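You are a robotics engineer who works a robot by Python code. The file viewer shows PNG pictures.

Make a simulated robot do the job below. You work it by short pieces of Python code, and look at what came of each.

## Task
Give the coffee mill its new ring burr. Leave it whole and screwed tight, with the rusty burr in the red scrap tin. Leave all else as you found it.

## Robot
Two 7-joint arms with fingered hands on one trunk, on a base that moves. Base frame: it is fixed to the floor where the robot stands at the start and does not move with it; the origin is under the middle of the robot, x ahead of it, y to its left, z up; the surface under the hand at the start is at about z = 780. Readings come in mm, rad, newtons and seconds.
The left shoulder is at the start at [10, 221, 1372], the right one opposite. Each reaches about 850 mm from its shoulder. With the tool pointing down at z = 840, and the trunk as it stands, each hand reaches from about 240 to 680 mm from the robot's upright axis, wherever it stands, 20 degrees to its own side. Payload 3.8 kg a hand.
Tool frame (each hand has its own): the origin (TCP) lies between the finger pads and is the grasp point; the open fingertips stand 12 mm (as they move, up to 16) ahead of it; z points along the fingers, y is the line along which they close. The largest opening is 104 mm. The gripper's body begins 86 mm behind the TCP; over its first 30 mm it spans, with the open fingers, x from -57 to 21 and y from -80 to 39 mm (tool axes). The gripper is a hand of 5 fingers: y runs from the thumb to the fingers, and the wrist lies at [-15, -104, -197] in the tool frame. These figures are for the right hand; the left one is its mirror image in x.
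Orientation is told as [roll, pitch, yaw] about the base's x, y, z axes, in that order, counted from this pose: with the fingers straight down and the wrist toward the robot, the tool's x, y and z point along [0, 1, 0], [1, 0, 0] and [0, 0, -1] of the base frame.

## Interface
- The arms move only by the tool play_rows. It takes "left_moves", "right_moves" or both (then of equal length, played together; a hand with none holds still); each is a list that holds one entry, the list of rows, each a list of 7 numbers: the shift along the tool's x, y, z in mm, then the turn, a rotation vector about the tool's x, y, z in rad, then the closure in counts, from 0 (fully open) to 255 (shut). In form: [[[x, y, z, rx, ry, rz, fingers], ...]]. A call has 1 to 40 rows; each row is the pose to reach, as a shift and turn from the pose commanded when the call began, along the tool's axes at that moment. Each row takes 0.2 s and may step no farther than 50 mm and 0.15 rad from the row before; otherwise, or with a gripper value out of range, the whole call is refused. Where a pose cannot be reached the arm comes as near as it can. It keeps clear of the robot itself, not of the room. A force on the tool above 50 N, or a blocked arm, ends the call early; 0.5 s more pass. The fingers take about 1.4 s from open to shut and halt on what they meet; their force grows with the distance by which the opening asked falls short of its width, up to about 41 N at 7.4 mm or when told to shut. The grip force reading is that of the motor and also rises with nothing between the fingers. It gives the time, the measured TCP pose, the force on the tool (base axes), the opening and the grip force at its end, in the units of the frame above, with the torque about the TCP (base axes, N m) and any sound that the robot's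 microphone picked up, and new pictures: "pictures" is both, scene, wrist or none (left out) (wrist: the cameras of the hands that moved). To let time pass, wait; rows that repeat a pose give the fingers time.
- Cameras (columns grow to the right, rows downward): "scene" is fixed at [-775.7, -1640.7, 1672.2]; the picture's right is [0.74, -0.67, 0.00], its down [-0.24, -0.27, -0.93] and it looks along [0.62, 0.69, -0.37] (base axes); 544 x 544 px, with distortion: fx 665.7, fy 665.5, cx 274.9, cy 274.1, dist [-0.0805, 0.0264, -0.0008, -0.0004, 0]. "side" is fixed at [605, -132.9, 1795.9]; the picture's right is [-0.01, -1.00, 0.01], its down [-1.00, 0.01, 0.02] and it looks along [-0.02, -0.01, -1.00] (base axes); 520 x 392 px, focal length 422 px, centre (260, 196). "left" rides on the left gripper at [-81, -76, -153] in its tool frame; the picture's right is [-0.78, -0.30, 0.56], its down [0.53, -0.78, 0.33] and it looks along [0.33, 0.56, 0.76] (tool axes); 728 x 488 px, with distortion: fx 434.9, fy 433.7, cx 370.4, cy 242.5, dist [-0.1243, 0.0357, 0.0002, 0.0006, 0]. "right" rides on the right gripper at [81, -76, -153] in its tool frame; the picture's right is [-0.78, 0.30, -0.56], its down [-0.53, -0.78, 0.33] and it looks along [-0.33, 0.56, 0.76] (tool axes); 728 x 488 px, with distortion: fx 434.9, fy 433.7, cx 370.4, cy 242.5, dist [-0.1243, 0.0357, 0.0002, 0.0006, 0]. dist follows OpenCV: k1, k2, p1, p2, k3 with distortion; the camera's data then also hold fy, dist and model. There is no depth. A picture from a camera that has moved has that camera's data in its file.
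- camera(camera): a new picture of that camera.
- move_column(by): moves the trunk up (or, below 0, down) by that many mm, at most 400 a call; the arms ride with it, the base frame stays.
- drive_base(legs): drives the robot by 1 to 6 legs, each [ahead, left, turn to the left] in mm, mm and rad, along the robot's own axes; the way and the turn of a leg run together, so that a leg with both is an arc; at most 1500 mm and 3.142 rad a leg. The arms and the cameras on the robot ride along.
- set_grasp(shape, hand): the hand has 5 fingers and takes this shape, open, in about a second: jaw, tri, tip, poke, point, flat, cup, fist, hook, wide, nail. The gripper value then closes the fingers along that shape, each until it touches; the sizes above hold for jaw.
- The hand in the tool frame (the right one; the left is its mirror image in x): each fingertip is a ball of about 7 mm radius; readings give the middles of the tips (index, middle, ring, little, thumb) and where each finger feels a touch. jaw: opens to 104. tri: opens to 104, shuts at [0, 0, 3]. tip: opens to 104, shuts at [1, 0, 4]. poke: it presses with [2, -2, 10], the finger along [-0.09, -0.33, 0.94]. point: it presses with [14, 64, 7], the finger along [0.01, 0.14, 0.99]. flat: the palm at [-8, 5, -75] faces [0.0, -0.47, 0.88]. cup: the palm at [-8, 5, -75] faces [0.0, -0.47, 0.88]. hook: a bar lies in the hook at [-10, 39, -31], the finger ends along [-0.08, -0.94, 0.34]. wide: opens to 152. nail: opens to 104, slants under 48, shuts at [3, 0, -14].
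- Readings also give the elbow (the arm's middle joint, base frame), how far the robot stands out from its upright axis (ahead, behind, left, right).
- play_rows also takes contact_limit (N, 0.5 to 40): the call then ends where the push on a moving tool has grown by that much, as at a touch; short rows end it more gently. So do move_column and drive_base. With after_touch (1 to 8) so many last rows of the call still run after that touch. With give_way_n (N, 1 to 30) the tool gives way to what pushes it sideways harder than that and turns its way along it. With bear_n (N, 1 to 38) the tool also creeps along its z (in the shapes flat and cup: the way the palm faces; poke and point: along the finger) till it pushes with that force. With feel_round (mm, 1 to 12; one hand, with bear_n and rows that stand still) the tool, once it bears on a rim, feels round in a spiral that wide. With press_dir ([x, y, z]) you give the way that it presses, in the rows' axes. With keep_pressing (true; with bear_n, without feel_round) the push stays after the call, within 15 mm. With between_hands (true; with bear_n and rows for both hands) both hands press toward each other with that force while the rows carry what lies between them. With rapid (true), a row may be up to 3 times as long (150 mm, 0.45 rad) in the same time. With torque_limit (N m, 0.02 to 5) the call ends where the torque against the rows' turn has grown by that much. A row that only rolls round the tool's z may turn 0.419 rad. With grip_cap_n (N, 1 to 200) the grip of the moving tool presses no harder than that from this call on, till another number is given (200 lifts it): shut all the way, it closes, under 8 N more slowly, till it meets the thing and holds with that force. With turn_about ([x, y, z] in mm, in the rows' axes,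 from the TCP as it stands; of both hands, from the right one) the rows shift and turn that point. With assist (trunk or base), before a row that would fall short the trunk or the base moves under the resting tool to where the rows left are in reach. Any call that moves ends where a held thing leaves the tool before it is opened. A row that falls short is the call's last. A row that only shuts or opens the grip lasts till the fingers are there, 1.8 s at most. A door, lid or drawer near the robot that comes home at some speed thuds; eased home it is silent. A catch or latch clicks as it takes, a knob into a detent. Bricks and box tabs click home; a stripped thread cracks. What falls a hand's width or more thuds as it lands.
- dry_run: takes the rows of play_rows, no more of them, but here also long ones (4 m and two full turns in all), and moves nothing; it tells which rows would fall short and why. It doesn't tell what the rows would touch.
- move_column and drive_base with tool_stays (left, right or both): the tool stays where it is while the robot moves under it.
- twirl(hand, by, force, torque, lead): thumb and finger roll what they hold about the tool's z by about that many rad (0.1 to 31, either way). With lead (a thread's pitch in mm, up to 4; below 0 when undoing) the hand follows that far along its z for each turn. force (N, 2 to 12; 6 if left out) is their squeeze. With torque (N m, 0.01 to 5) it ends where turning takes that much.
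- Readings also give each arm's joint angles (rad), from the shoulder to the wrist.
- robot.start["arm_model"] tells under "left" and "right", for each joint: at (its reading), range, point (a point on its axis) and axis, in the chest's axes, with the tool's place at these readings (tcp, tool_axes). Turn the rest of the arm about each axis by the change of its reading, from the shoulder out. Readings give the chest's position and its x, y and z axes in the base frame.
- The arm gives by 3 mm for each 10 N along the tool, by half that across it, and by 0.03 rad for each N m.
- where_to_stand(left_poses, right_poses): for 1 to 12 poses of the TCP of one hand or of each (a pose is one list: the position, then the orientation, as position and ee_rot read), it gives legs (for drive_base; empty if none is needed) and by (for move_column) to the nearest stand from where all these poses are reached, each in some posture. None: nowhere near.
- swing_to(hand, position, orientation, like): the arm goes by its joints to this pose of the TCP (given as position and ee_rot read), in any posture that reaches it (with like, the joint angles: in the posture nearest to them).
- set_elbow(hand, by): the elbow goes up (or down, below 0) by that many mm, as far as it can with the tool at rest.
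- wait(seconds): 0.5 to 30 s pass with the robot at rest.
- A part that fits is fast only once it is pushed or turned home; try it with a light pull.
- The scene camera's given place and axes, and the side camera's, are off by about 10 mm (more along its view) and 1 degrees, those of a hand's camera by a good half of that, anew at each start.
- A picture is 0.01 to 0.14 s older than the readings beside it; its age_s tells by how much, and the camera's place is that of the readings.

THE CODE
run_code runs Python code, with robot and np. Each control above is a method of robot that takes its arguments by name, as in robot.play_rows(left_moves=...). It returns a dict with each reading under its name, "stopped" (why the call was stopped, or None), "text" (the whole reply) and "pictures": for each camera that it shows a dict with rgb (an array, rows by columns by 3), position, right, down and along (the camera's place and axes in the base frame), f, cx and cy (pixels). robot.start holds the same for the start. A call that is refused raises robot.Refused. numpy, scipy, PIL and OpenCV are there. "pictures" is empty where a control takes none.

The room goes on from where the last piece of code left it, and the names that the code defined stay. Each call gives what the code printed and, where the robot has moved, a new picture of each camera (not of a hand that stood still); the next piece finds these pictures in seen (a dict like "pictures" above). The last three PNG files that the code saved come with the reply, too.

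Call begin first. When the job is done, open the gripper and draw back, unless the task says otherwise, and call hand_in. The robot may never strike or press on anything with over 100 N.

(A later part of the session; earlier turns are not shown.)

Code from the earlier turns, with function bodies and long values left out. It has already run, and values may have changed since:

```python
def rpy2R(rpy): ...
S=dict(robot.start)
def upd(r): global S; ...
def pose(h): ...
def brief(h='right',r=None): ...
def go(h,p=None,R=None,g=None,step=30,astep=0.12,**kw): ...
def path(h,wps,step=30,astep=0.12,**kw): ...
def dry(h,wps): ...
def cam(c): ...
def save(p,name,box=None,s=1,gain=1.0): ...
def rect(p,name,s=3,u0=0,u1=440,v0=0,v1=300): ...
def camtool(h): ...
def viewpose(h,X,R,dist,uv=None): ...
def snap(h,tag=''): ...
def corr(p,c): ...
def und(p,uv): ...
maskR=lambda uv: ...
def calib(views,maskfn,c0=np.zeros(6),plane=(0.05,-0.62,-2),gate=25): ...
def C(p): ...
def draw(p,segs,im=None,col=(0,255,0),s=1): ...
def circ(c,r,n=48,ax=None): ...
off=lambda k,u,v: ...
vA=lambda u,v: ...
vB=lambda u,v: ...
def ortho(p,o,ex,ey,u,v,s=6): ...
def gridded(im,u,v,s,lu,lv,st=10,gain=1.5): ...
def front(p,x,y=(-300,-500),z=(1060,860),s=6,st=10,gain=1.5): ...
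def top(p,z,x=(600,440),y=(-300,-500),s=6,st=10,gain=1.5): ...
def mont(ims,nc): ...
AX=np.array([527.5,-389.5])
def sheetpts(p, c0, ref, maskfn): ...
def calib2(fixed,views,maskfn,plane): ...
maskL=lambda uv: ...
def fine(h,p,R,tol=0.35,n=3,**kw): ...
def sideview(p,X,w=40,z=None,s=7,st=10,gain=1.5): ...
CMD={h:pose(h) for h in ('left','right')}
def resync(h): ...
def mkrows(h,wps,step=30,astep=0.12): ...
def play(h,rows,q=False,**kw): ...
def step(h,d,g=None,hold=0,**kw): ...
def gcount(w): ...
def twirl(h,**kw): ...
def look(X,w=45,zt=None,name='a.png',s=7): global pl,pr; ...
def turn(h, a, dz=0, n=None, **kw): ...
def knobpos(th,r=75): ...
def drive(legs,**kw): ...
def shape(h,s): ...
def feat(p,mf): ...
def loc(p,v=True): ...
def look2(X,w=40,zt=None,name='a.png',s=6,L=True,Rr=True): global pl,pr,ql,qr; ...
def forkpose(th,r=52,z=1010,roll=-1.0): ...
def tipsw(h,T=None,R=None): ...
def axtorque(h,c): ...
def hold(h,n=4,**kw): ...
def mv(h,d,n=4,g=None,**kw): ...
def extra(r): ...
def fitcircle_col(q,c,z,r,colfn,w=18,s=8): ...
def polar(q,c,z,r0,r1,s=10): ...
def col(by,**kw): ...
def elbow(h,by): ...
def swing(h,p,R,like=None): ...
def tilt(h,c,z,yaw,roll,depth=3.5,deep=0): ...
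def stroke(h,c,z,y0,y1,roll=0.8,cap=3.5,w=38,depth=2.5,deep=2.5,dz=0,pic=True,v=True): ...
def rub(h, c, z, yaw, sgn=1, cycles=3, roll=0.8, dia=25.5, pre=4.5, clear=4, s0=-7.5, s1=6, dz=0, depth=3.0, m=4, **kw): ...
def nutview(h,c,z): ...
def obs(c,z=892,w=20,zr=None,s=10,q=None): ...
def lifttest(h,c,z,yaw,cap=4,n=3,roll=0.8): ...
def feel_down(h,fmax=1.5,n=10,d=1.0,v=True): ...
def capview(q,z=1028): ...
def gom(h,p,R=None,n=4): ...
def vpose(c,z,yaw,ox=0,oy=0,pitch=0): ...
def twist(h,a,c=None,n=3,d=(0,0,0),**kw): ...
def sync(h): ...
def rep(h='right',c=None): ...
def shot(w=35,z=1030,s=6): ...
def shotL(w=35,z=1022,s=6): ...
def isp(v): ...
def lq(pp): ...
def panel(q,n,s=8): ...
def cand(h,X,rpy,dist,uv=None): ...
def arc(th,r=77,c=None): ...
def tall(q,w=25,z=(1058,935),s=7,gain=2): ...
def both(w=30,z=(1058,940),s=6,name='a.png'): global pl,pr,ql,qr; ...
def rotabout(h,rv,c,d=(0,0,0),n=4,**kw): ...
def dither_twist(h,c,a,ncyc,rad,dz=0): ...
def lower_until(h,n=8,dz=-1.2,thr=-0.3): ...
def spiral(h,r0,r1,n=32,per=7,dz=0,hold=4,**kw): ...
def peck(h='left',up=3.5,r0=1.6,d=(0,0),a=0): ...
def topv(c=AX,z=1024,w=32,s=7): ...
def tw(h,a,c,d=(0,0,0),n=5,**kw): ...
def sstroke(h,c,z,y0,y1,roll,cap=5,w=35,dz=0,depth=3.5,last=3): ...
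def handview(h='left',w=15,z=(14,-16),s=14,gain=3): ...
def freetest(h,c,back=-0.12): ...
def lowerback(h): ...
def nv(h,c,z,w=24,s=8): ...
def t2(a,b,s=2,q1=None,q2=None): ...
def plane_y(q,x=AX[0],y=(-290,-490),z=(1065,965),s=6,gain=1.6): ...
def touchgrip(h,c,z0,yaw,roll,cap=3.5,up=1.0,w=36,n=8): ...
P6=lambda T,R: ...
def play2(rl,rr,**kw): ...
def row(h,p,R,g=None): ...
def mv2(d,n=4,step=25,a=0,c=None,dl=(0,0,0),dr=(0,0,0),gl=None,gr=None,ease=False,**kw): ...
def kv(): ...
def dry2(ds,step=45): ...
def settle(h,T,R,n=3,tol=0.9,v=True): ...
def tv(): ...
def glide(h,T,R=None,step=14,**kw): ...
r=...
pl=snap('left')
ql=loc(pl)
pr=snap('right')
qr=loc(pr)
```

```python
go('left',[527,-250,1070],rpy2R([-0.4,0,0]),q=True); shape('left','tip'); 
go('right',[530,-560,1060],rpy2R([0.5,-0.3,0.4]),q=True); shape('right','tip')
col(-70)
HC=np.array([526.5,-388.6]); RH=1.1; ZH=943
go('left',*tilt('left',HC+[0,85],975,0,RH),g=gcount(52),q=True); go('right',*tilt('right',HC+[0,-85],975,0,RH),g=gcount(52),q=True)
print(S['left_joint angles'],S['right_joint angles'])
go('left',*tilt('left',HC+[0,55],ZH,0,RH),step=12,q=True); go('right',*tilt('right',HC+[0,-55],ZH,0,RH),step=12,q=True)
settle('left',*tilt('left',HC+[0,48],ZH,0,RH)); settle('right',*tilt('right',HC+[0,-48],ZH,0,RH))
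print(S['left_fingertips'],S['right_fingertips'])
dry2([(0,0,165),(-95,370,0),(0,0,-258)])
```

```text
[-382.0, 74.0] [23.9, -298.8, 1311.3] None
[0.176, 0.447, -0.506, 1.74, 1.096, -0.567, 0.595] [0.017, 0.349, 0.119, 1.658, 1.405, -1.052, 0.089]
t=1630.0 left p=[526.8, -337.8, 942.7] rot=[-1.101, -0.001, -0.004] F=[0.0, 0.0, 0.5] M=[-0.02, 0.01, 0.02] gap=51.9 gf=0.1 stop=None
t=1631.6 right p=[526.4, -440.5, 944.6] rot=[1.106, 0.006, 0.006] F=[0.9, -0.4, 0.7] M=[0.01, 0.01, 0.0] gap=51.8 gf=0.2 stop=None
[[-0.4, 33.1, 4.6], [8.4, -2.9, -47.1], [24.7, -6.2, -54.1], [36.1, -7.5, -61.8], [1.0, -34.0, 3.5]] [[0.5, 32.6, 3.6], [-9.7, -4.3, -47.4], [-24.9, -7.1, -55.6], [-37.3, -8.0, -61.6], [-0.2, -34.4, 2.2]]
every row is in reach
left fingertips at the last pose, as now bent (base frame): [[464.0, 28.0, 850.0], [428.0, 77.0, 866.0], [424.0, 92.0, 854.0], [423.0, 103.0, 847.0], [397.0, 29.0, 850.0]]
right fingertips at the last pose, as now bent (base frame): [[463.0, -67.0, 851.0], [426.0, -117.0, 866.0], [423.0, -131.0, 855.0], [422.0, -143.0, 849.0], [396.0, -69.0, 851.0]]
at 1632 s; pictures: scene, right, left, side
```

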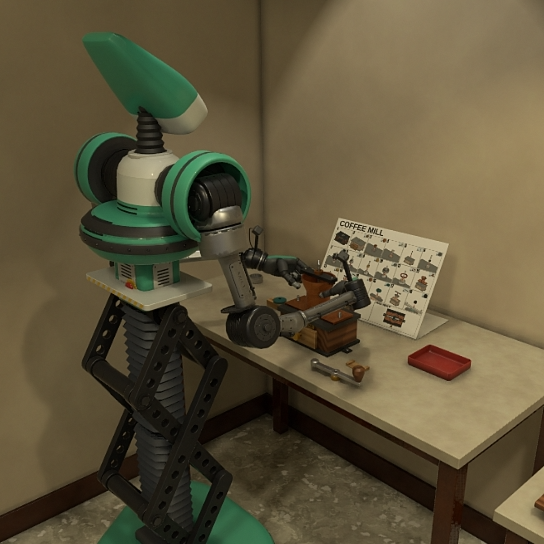

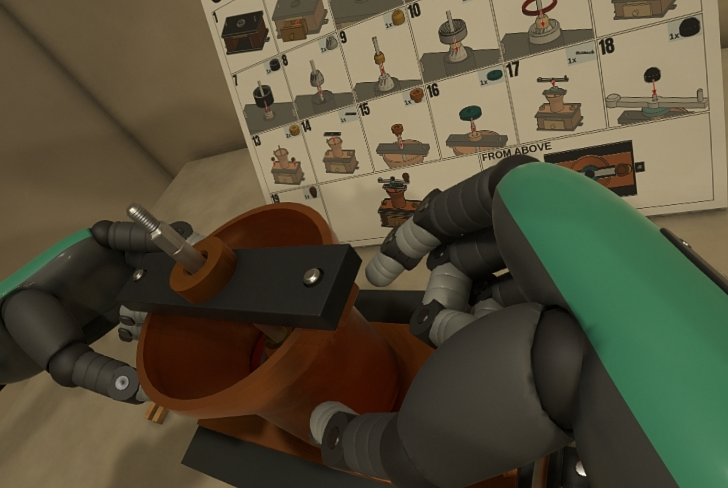

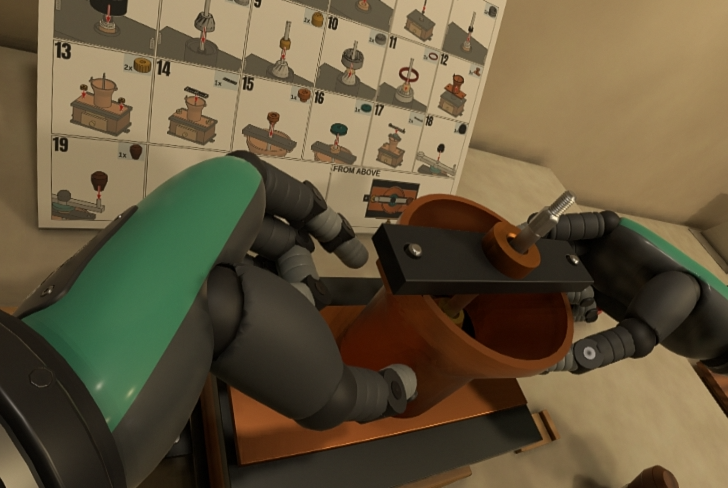

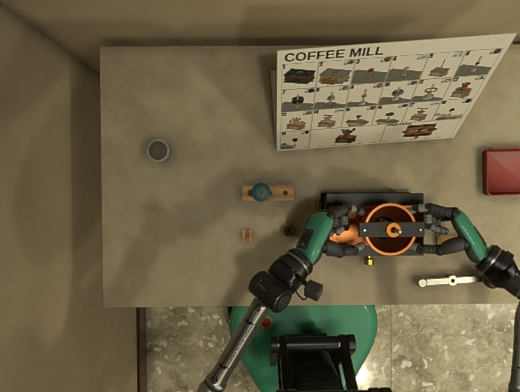

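```python
def squeeze2(target=5,n=10,big=1.5):
    for i in range(n):
        r=mv2([0,0,0],n=3) if i==0 else r
        fl=r['left_mean force'][1]; fr=-r['right_mean force'][1]
        if fl>target and fr>target: break
        sl=big if fl<target else 0; sr=big if fr<target else 0
        r=mv2([0,0,0],dl=(0,-sl,0),dr=(0,sr,0),n=3)
    print(r.get('left_touch'),r.get('right_touch')); return r
mv2([0,0,0],dl=(0,-7,0),dr=(0,7,0),n=1)
r=squeeze2(4.5,12); print(r['left_fingertips'][::4],r['right_fingertips'][::4])
```

```text
L [527.7, -345.7, 943.9] None 51.9  R [526.6, -432.3, 944.8] None 51.8 
  L [527.7, -345.8, 943.6] [-0.26, 0.14, 0.06] 51.9  R [526.6, -432.4, 944.8] [-0.08, -0.03, 0.12] 51.8 
  L [525.3, -346.6, 943.9] [-0.03, 0.07, 0.48] 51.9  R [527.3, -430.9, 946.7] [-0.32, 0.0, 0.22] 51.8 
  L [526.0, -346.5, 944.7] [-0.23, -0.22, 0.14] 51.9  R [526.2, -430.3, 944.5] [0.27, -0.32, 0.19] 51.8 
  L [527.4, -349.8, 944.5] [0.52, -0.32, -0.16] 51.9  R [527.5, -428.5, 946.3] [-0.36, -0.24, 0.51] 51.8 
  L [528.2, -349.8, 945.0] [0.27, -0.32, -0.05] 51.9  R [526.0, -427.8, 946.1] [-0.2, -0.36, -0.01] 51.8 
  L [526.4, -353.0, 944.9] [0.25, -0.46, -0.42] 51.9  R [527.3, -425.0, 946.2] [0.7, -0.28, -0.16] 52.5 
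  L [526.4, -353.5, 944.2] [0.23, 0.09, -0.38] 52.0  R [527.2, -424.7, 945.4] [0.76, -0.47, -0.2] 52.8 
  L [524.9, -354.7, 945.8] [0.32, 1.17, -0.44] 53.0  R [527.6, -423.4, 946.2] [-0.4, -0.64, -0.47] 54.3 
  L [526.5, -356.0, 943.9] [0.18, 1.98, -0.74] 53.1  R [526.3, -422.3, 944.6] [-0.19, -2.08, -0.96] 52.8 
  L [526.0, -357.5, 944.5] [0.75, 3.8, -1.1] 53.4  R [525.9, -421.8, 944.9] [-0.05, -4.44, -1.81] 54.1 
  L [526.3, -357.9, 944.1] [0.49, 4.94, 0.08] 50.8  R [527.8, -421.0, 944.4] [-0.45, -5.82, -2.05] 53.7 
[[-2.4, 28.9, 4.8], None, None, None, [-2.7, -29.1, 4.9]] [[2.8, 30.6, 4.7], None, None, None, [2.9, -30.6, 5.2]]
[[1.1, 33.7, 4.3], [2.3, -34.0, 3.4]] [[0.0, 33.9, 3.9], [-0.6, -35.1, 2.3]]
at 1642 s; pictures: scene, right, left, side
```

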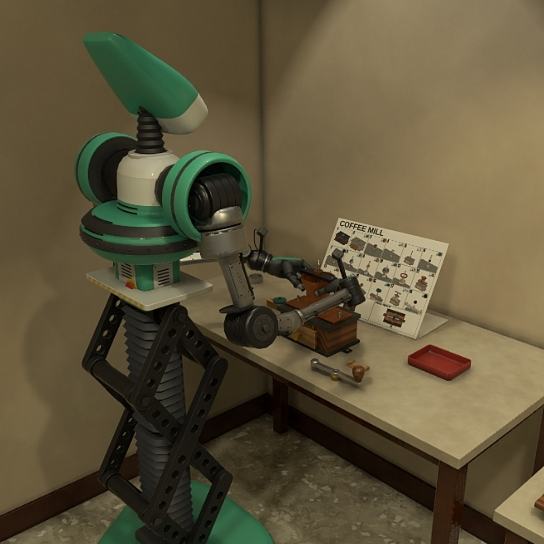

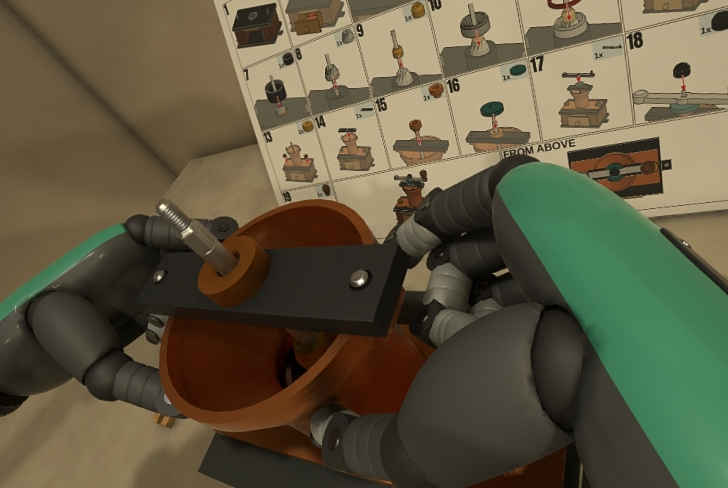

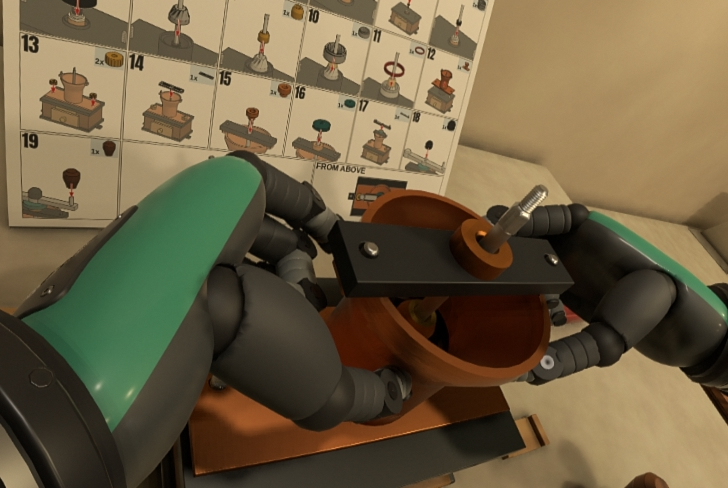

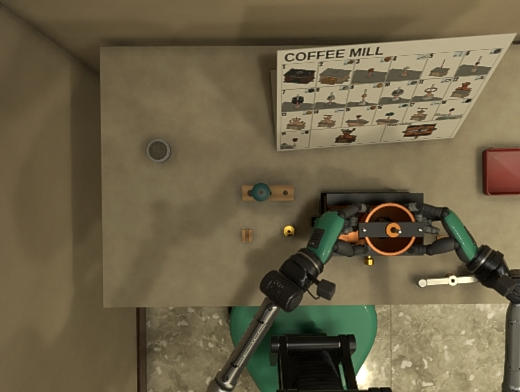

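```python
HOP_UP={h:pose(h) for h in('left','right')}
for i in range(6):
    r=mv2([0,0,2.0],n=4)
print(r.get('left_touch'),r.get('right_touch')); print(r['left_fingertips'][::4],r['right_fingertips'][::4])
```

```text
L [527.5, -357.5, 944.6] [0.65, 4.54, -1.17] 52.4  R [527.2, -421.3, 946.4] [-0.07, -4.69, -2.75] 52.8 
  L [527.0, -358.6, 947.7] [0.95, 4.65, -3.4] 52.9  R [526.6, -421.0, 948.9] [-0.27, -5.12, -2.96] 52.8 
  L [526.6, -357.7, 949.1] [0.37, 4.94, -3.32] 53.0  R [526.1, -420.8, 949.7] [-0.21, -5.13, -2.97] 52.5 
  L [527.4, -358.4, 951.2] [0.0, 5.06, -3.17] 52.7  R [526.7, -420.3, 952.8] [0.33, -5.28, -3.2] 52.4 
  L [526.8, -358.1, 953.0] [0.57, 4.36, -3.65] 53.2  R [526.3, -420.5, 954.7] [-0.4, -4.81, -3.53] 52.7 
  L [527.0, -357.9, 955.8] [0.58, 4.73, -3.32] 53.3  R [527.6, -421.1, 956.6] [-0.55, -5.1, -2.63] 52.3 
[[-2.0, 30.1, 4.9], None, None, None, [-2.6, -30.8, 5.0]] [[2.9, 30.4, 4.6], None, None, None, [3.0, -30.3, 5.4]]
[[1.5, 34.2, 3.2], [1.1, -35.4, 2.8]] [[-0.5, 32.2, 3.6], [-0.3, -34.1, 2.7]]
at 1649 s; pictures: scene, right, left, side
```

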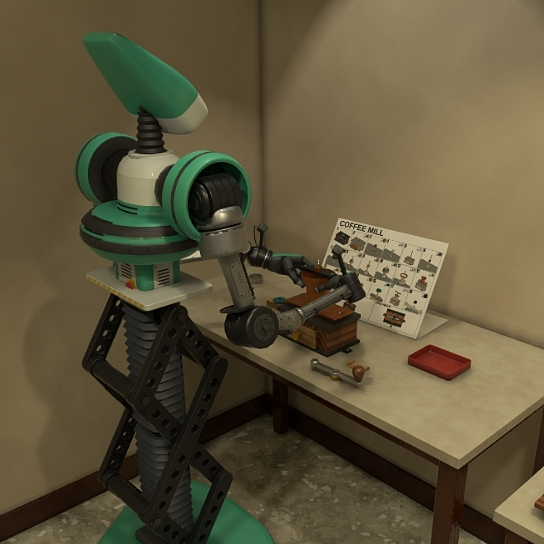

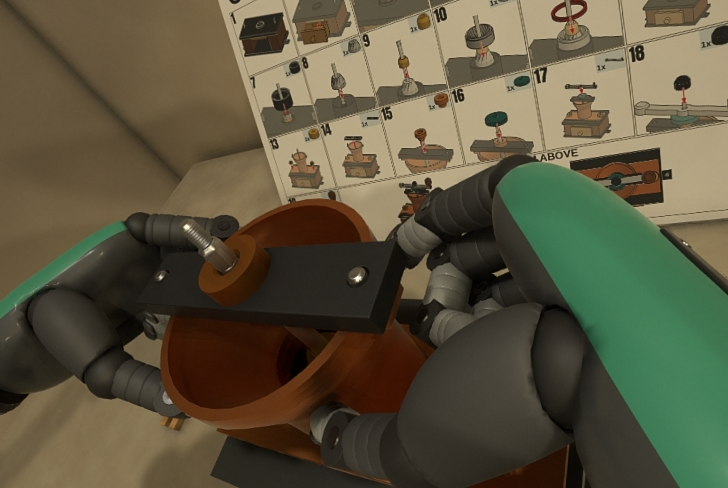

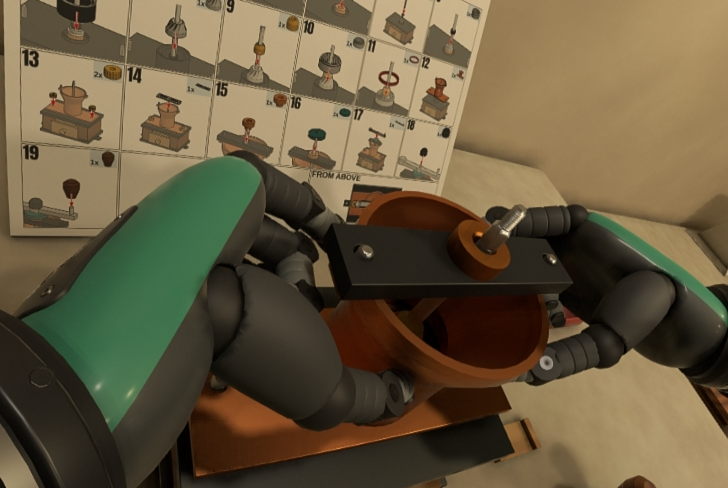

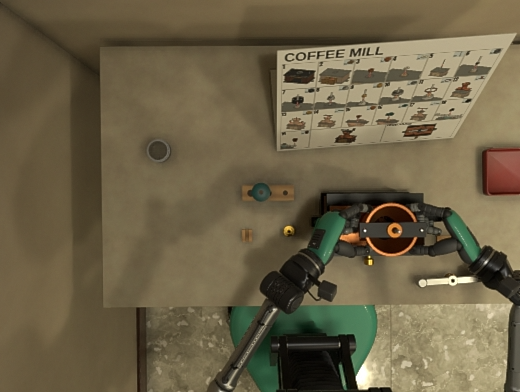

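```python
def liftsteps(ds,lim):
    for d in ds:
        r=mv2([0,0,d],n=4,step=6)
        tot=r['left_mean force'][2]+r['right_mean force'][2]
        if tot<-lim or tot>-4 or r['stopped']: print('STOP',tot); return False
    return True
ok=liftsteps([2,2,2,4,6,8,10,12],7.7)
```

```text
L [527.6, -358.9, 957.1] [0.07, 5.24, -3.4] 53.3  R [526.1, -420.4, 958.0] [0.34, -5.35, -3.16] 52.6 
  L [527.4, -357.2, 959.7] [-0.36, 5.03, -2.74] 52.9  R [527.1, -420.3, 960.9] [0.61, -4.72, -3.41] 51.9 
  L [527.4, -357.8, 961.0] [0.03, 4.57, -3.12] 53.2  R [526.0, -420.8, 963.0] [-0.33, -4.39, -3.25] 52.3 
  L [528.4, -358.4, 964.5] [0.38, 5.33, -3.34] 53.2  R [527.3, -420.9, 965.4] [-0.24, -4.98, -3.14] 52.8 
  L [527.1, -358.8, 970.5] [0.75, 4.61, -2.93] 53.1  R [526.8, -421.7, 971.5] [-0.36, -4.67, -2.91] 52.3 
  L [525.9, -357.9, 979.0] [0.51, 4.54, -3.56] 53.1  R [526.7, -422.6, 980.6] [-0.7, -4.63, -3.06] 52.3 
  L [529.0, -358.9, 988.8] [-0.3, 4.9, -3.42] 53.1  R [525.7, -421.1, 990.3] [-0.3, -5.39, -3.31] 52.0 
  L [526.9, -357.7, 1001.4] [0.82, 4.97, -3.11] 53.1  R [527.7, -419.7, 1000.7] [-1.0, -4.67, -2.73] 52.1
at 1658 s; pictures: scene, right, left, side
```

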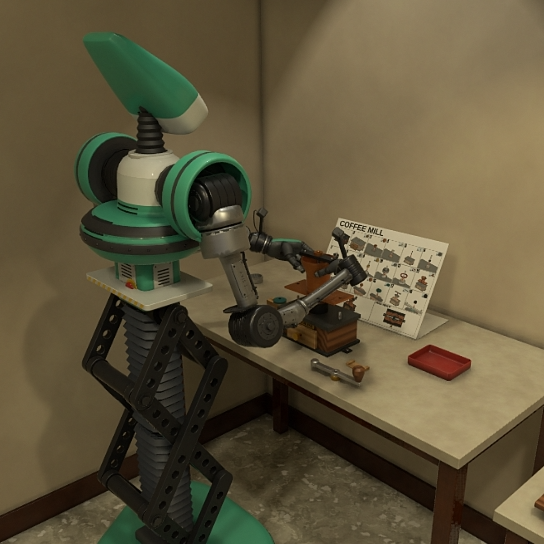

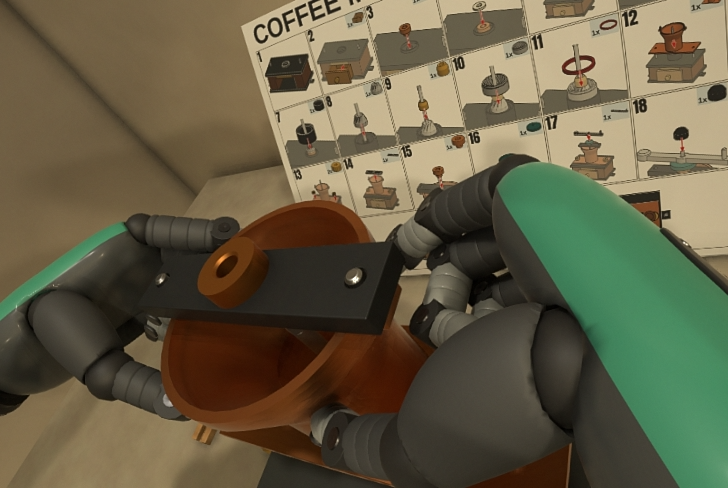

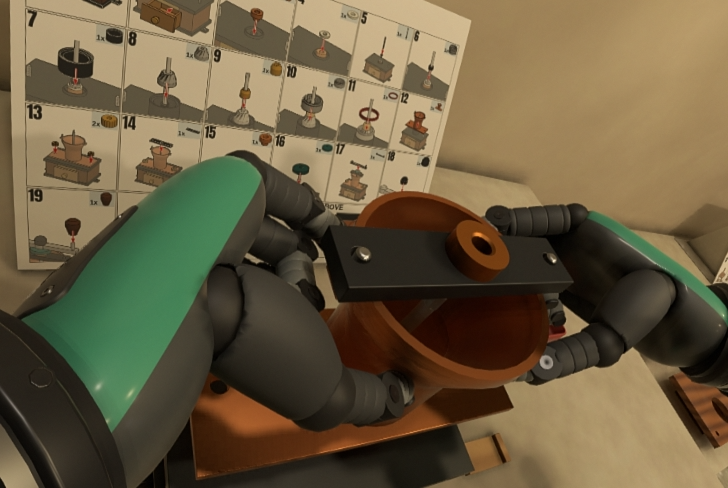

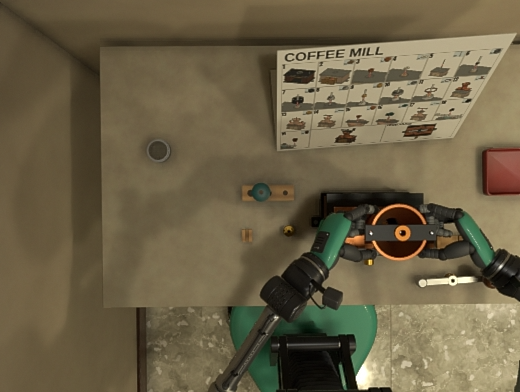

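```python
import inspect
ok=liftsteps([10,15,20],9)
print(ok,S.get('left_touch'),S.get('right_touch'))
```

```text
L [528.3, -357.4, 1010.8] [0.68, 4.83, -3.36] 53.7  R [527.3, -420.4, 1013.2] [-1.21, -4.97, -3.05] 52.9 
  L [526.8, -358.0, 1026.6] [0.6, 4.47, -3.37] 53.4  R [526.9, -421.1, 1028.5] [-0.62, -4.75, -3.12] 52.6 
  L [527.6, -358.3, 1045.5] [1.12, 5.07, -3.38] 53.3  R [527.9, -420.6, 1048.3] [-0.74, -5.27, -3.1] 52.5 
True [[-3.0, 30.2, 5.2], None, None, None, [-2.2, -31.2, 5.3]] [[2.8, 30.4, 5.5], None, None, None, [2.8, -29.7, 3.9]]
at 1662 s; pictures: scene, right, left, side
```

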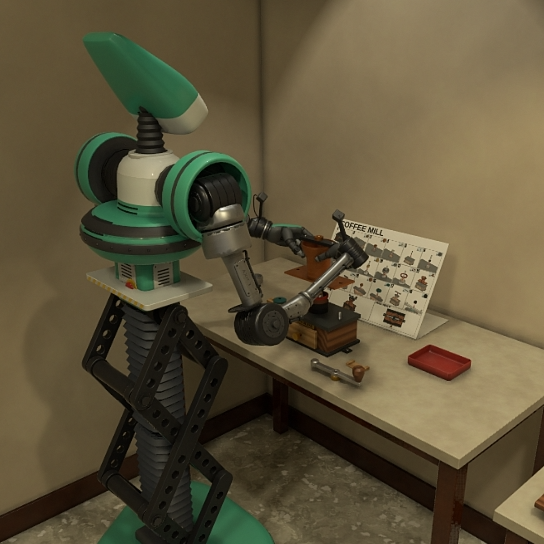

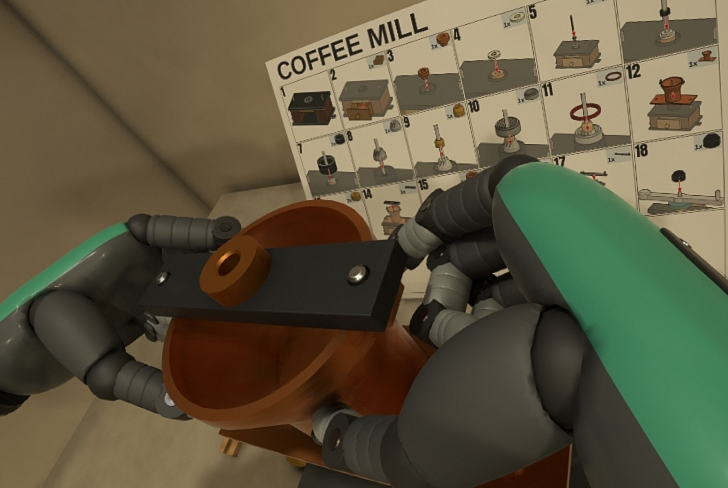

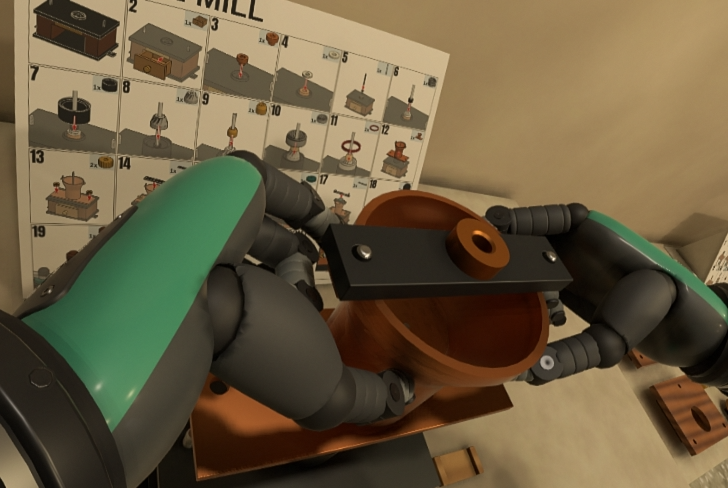

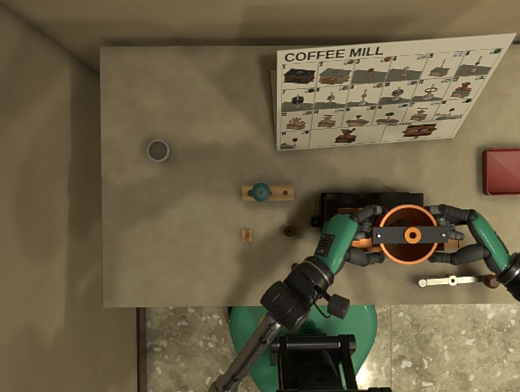

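```python
ok=liftsteps([24,24,21],9)
print(ok,S.get('left_touch'),S.get('right_touch'))
p=snap('scene'); save(p,'/tmp/a.png',(250,190,400,370),5,1.3)
dry2([(-95,370,0),(0,0,-260)])
```

```text
L [528.6, -358.9, 1070.2] [0.68, 5.99, -3.5] 53.3  R [527.4, -421.0, 1071.1] [-0.45, -6.09, -2.94] 52.1 
  L [528.6, -358.0, 1094.9] [0.9, 5.61, -3.57] 53.3  R [527.8, -420.8, 1095.1] [-0.39, -5.6, -2.85] 52.4 
  L [526.5, -358.4, 1116.1] [0.75, 5.54, -3.4] 53.3  R [527.9, -420.5, 1115.2] [-0.34, -5.86, -3.17] 52.0 
True [[-1.9, 29.7, 5.7], None, None, None, [-1.7, -30.9, 5.3]] [[2.3, 28.8, 5.9], None, None, None, [2.4, -30.1, 4.9]]
every row is in reach
left fingertips at the last pose, as now bent (base frame): [[465.0, 6.0, 854.0], [428.0, 64.0, 874.0], [426.0, 77.0, 863.0], [424.0, 88.0, 855.0], [396.0, 7.0, 855.0]]
right fingertips at the last pose, as now bent (base frame): [[463.0, -46.0, 855.0], [427.0, -95.0, 871.0], [424.0, -109.0, 860.0], [423.0, -121.0, 854.0], [396.0, -47.0, 857.0]]
at 1667 s; pictures: scene, right, left, side, a.png
```

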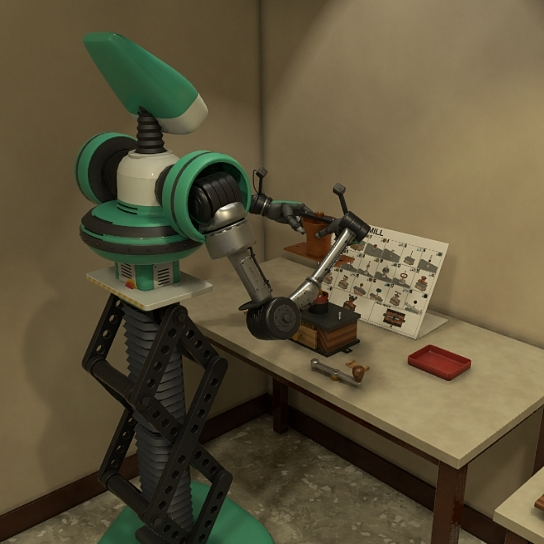

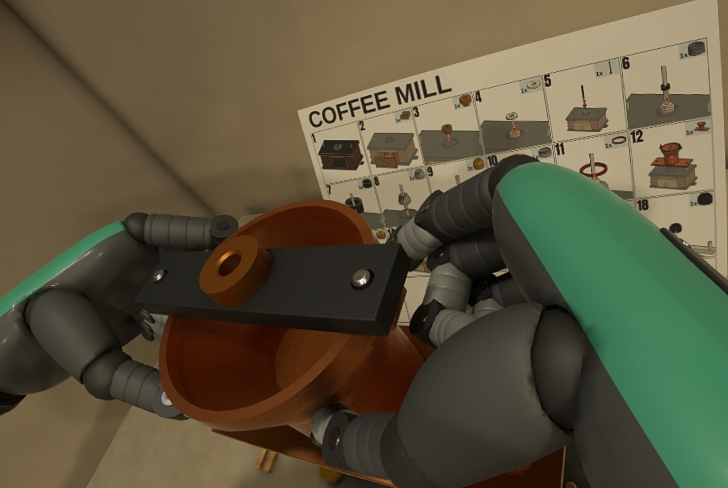

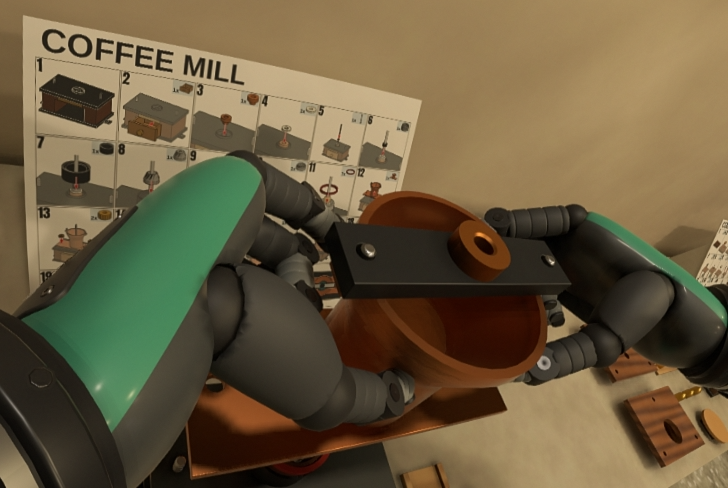

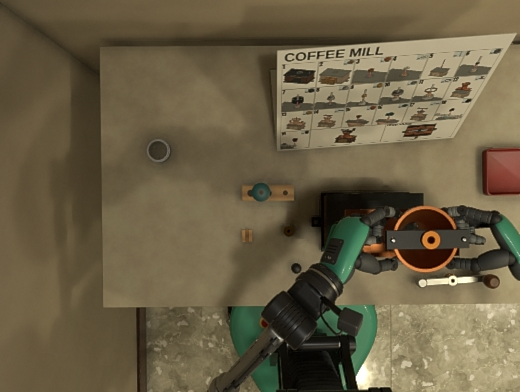

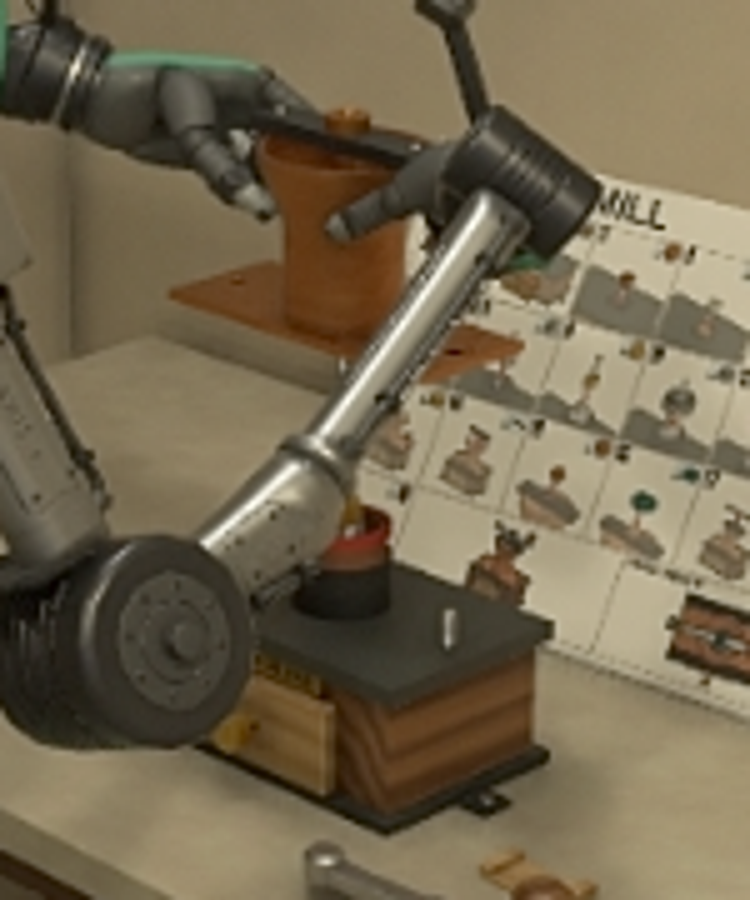

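```python
print(S['right_elbow'],S['left_elbow'])
liftsteps([8],9)
r=mv2([-20,0,0],step=5,n=4,ease=True)
tot=r['left_mean force']; 
if abs(r['left_mean force'][0]+r['right_mean force'][0])<1.5:
    r=mv2([-75,60,0],step=8,n=4,ease=True)
print(S['right_elbow'],S['left_elbow'])
```

```text
[129.8, -630.0, 1048.5] [173.1, -18.8, 1045.4]
  L [526.9, -358.3, 1121.9] [0.79, 5.45, -3.53] 53.3  R [528.0, -419.6, 1124.0] [-1.18, -5.32, -2.68] 52.3 
  L [508.2, -358.2, 1124.0] [1.36, 5.72, -3.59] 53.3  R [507.8, -420.1, 1126.2] [-1.45, -5.57, -3.09] 52.3 
  L [430.9, -297.8, 1124.4] [1.05, 5.97, -3.85] 53.3  R [433.3, -361.0, 1125.7] [-1.16, -5.87, -3.02] 52.3 
[55.2, -612.9, 1032.4] [84.3, 41.5, 1046.0]
at 1674 s; pictures: scene, right, left, side
```

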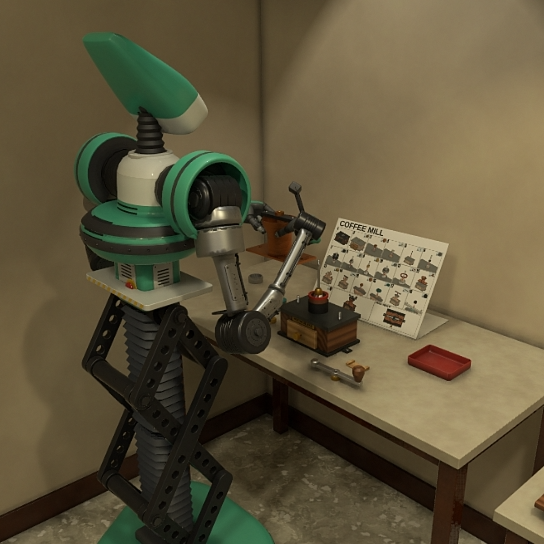

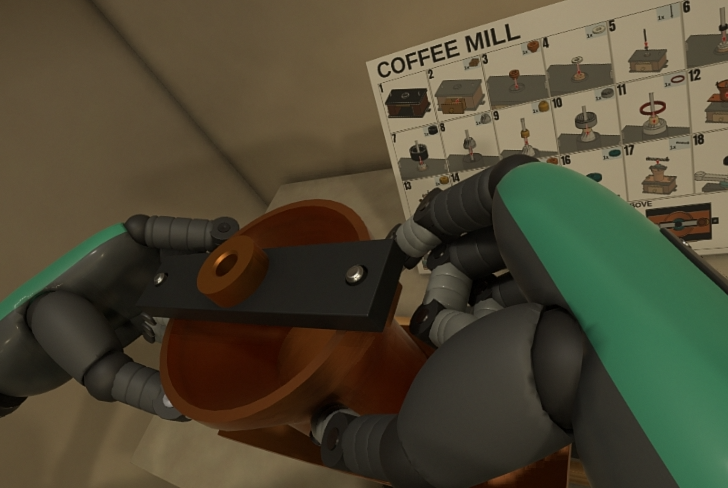

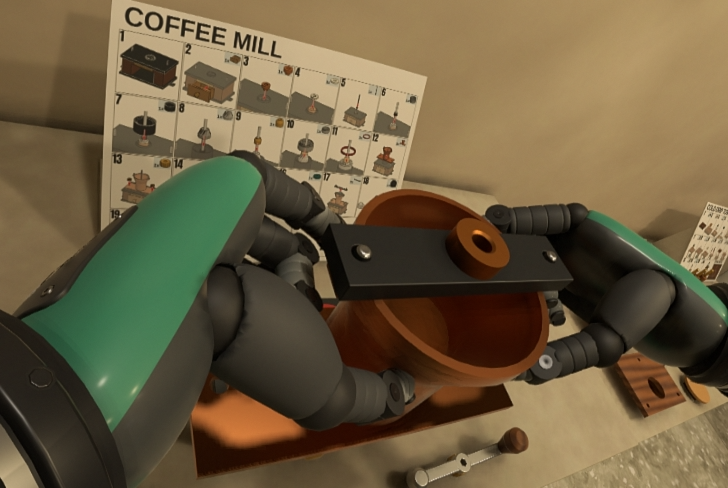

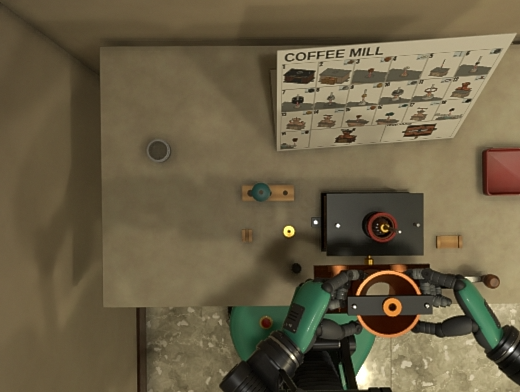

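```python
dry2([(-3,325,0),(0,0,-275)])
r=mv2([-3,162,0],step=9,n=4,ease=True)
fl,fr=r['left_mean force'],r['right_mean force']
if fl[1]>3 and fr[1]<-3 and fl[1]<9:
    r=mv2([0,163,0],step=9,n=4,ease=True)
print(S['right_elbow'],S['left_elbow'],S['left_touch'],S['right_touch'])
```

```text
every row is in reach
left fingertips at the last pose, as now bent (base frame): [[462.0, 21.0, 847.0], [425.0, 79.0, 867.0], [423.0, 92.0, 856.0], [421.0, 103.0, 848.0], [393.0, 22.0, 848.0]]
right fingertips at the last pose, as now bent (base frame): [[460.0, -30.0, 849.0], [424.0, -80.0, 864.0], [421.0, -94.0, 854.0], [420.0, -106.0, 847.0], [393.0, -32.0, 850.0]]
  L [429.3, -135.9, 1124.0] [0.67, 5.0, -3.12] 53.3  R [430.3, -197.7, 1125.0] [-0.25, -4.47, -2.92] 52.3 
  L [430.1, 28.5, 1123.2] [0.47, 5.06, -3.57] 53.3  R [429.7, -35.4, 1123.0] [-0.53, -5.1, -2.85] 52.4 
[212.4, -493.0, 1058.5] [19.2, 124.9, 1101.9] [[-1.7, 29.9, 5.0], None, None, None, [-1.3, -31.1, 5.6]] [[2.9, 30.0, 5.1], None, None, None, [3.0, -29.2, 4.7]]
at 1683 s; pictures: scene, right, left, side
```

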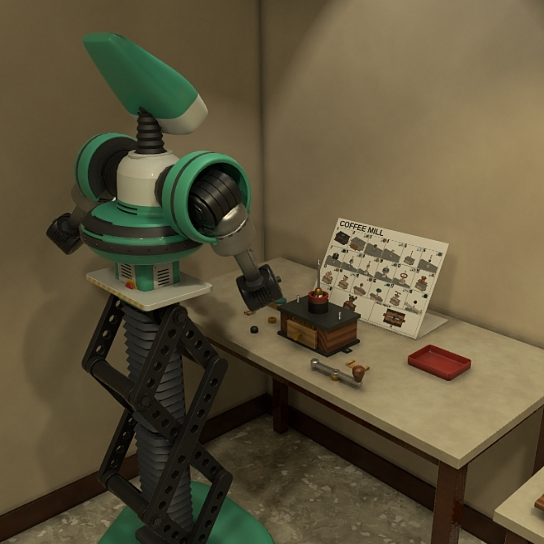

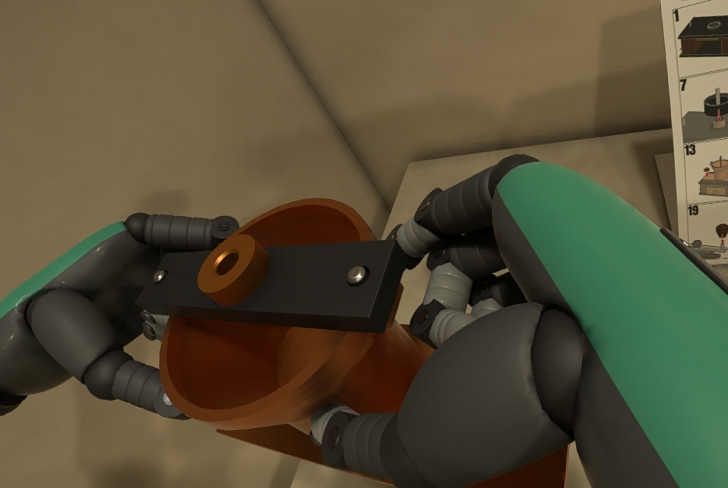

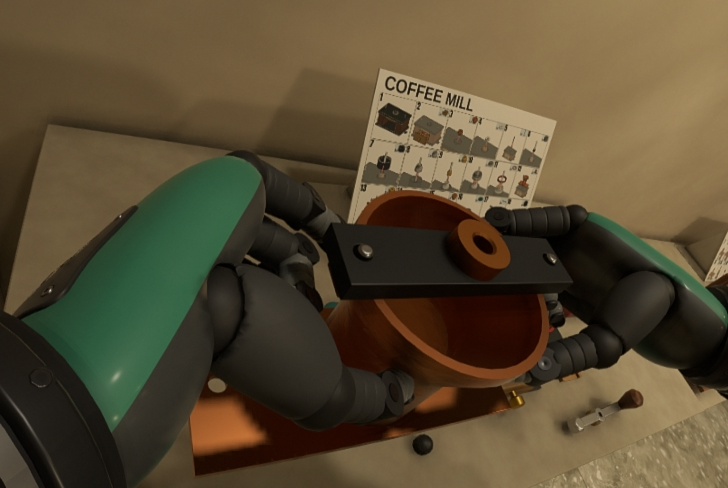

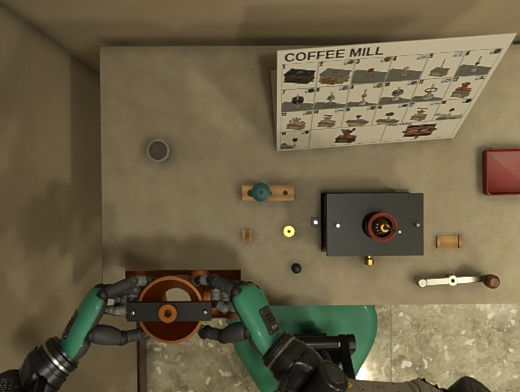

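```python
r=mv2([0,0,-130],step=9,n=4,ease=True)
fl,fr=r['left_mean force'],r['right_mean force']
if fl[1]>3 and fr[1]<-3 and fl[1]<9:
    r=mv2([0,0,-128],step=9,n=4,ease=True)
print(S['right_elbow'],S['left_elbow'],S['left_touch'],S['right_touch'])
```

```text
L [428.5, 26.9, 994.8] [-0.18, 4.4, -3.17] 52.4  R [427.7, -35.1, 993.4] [-0.17, -4.66, -3.12] 53.1 
  L [429.6, 27.0, 865.6] [0.44, 4.31, -3.4] 53.0  R [427.3, -35.9, 864.7] [-0.22, -4.11, -3.18] 52.7 
[150.4, -481.2, 1033.1] [48.7, 59.3, 1055.9] [[-1.8, 29.7, 5.6], None, None, None, [-1.3, -30.8, 5.3]] [[2.8, 30.3, 6.2], None, None, None, [2.4, -30.5, 5.3]]
at 1691 s; pictures: scene, right, left, side
```

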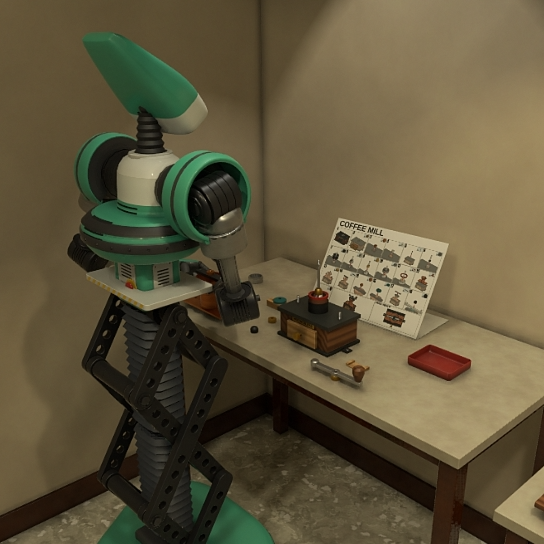

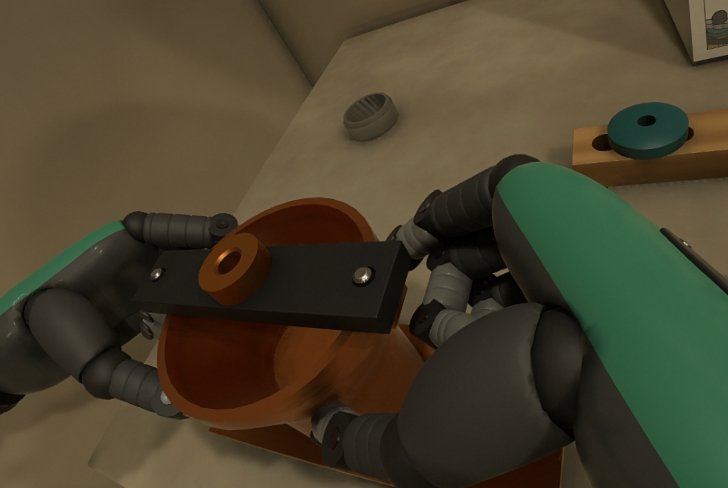

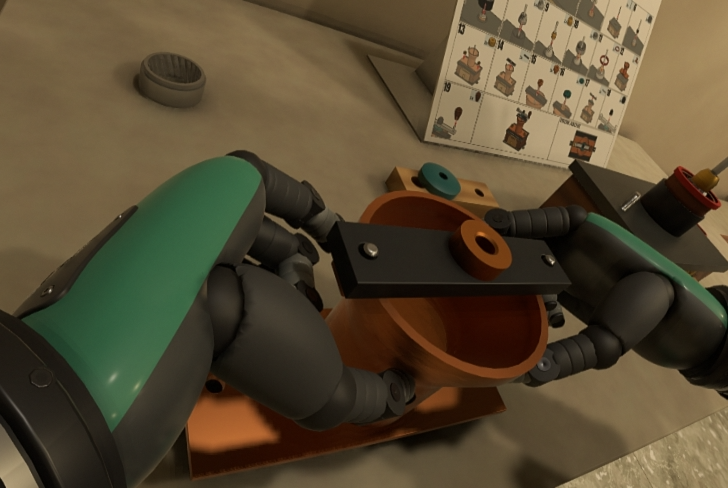

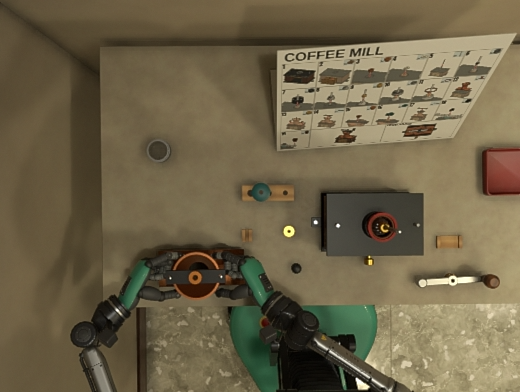

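```python
qh_l=snap('left'); qh_r=snap('right')
for i in range(14):
    r=mv2([0,0,-2],n=3)
    tot=r['left_mean force'][2]+r['right_mean force'][2]
    if tot>-1.0: break
HOP_DN={h:(pose(h)[0].copy(),CMD[h][1].copy()) for h in('left','right')}
print(HOP_DN['left'][0],HOP_DN['right'][0],S['robot x, y, heading'],S['chest position'])
```

```text
L [428.7, 27.6, 862.4] [-0.06, 4.21, -3.71] 53.0  R [427.7, -35.4, 863.2] [-0.1, -3.98, -2.91] 52.6 
  L [428.9, 26.3, 862.0] [0.29, 3.86, -3.45] 53.2  R [428.1, -35.9, 861.5] [-0.24, -4.06, -3.0] 51.9 
  L [428.9, 26.2, 859.8] [0.62, 3.67, -3.12] 53.3  R [428.1, -35.9, 859.3] [-0.51, -4.46, -2.95] 52.0 
  L [428.6, 26.4, 858.6] [0.03, 4.56, -3.29] 52.7  R [427.5, -36.3, 857.1] [0.02, -4.21, -3.08] 52.8 
  L [429.2, 26.6, 856.8] [0.05, 3.83, -3.64] 52.7  R [428.3, -35.4, 855.5] [0.35, -3.81, -3.41] 51.9 
  L [427.7, 25.6, 854.5] [-0.09, 4.47, -3.6] 52.6  R [428.3, -36.4, 851.9] [0.44, -4.27, -2.8] 52.3 
  L [428.9, 28.5, 852.2] [-0.34, 4.3, -2.38] 53.6  R [428.2, -36.0, 851.4] [0.07, -3.61, -1.59] 52.2 
  L [427.7, 26.2, 850.7] [0.12, 4.42, -0.51] 52.6  R [428.3, -36.0, 849.5] [-0.2, -4.0, -0.19] 52.3 
[427.7  26.2 850.7] [428.3 -36.  849.5] [48.8, -297.9, 0.005] [24.2, -297.5, 1312.8]
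at 1700 s; pictures: scene, right, left, side
```

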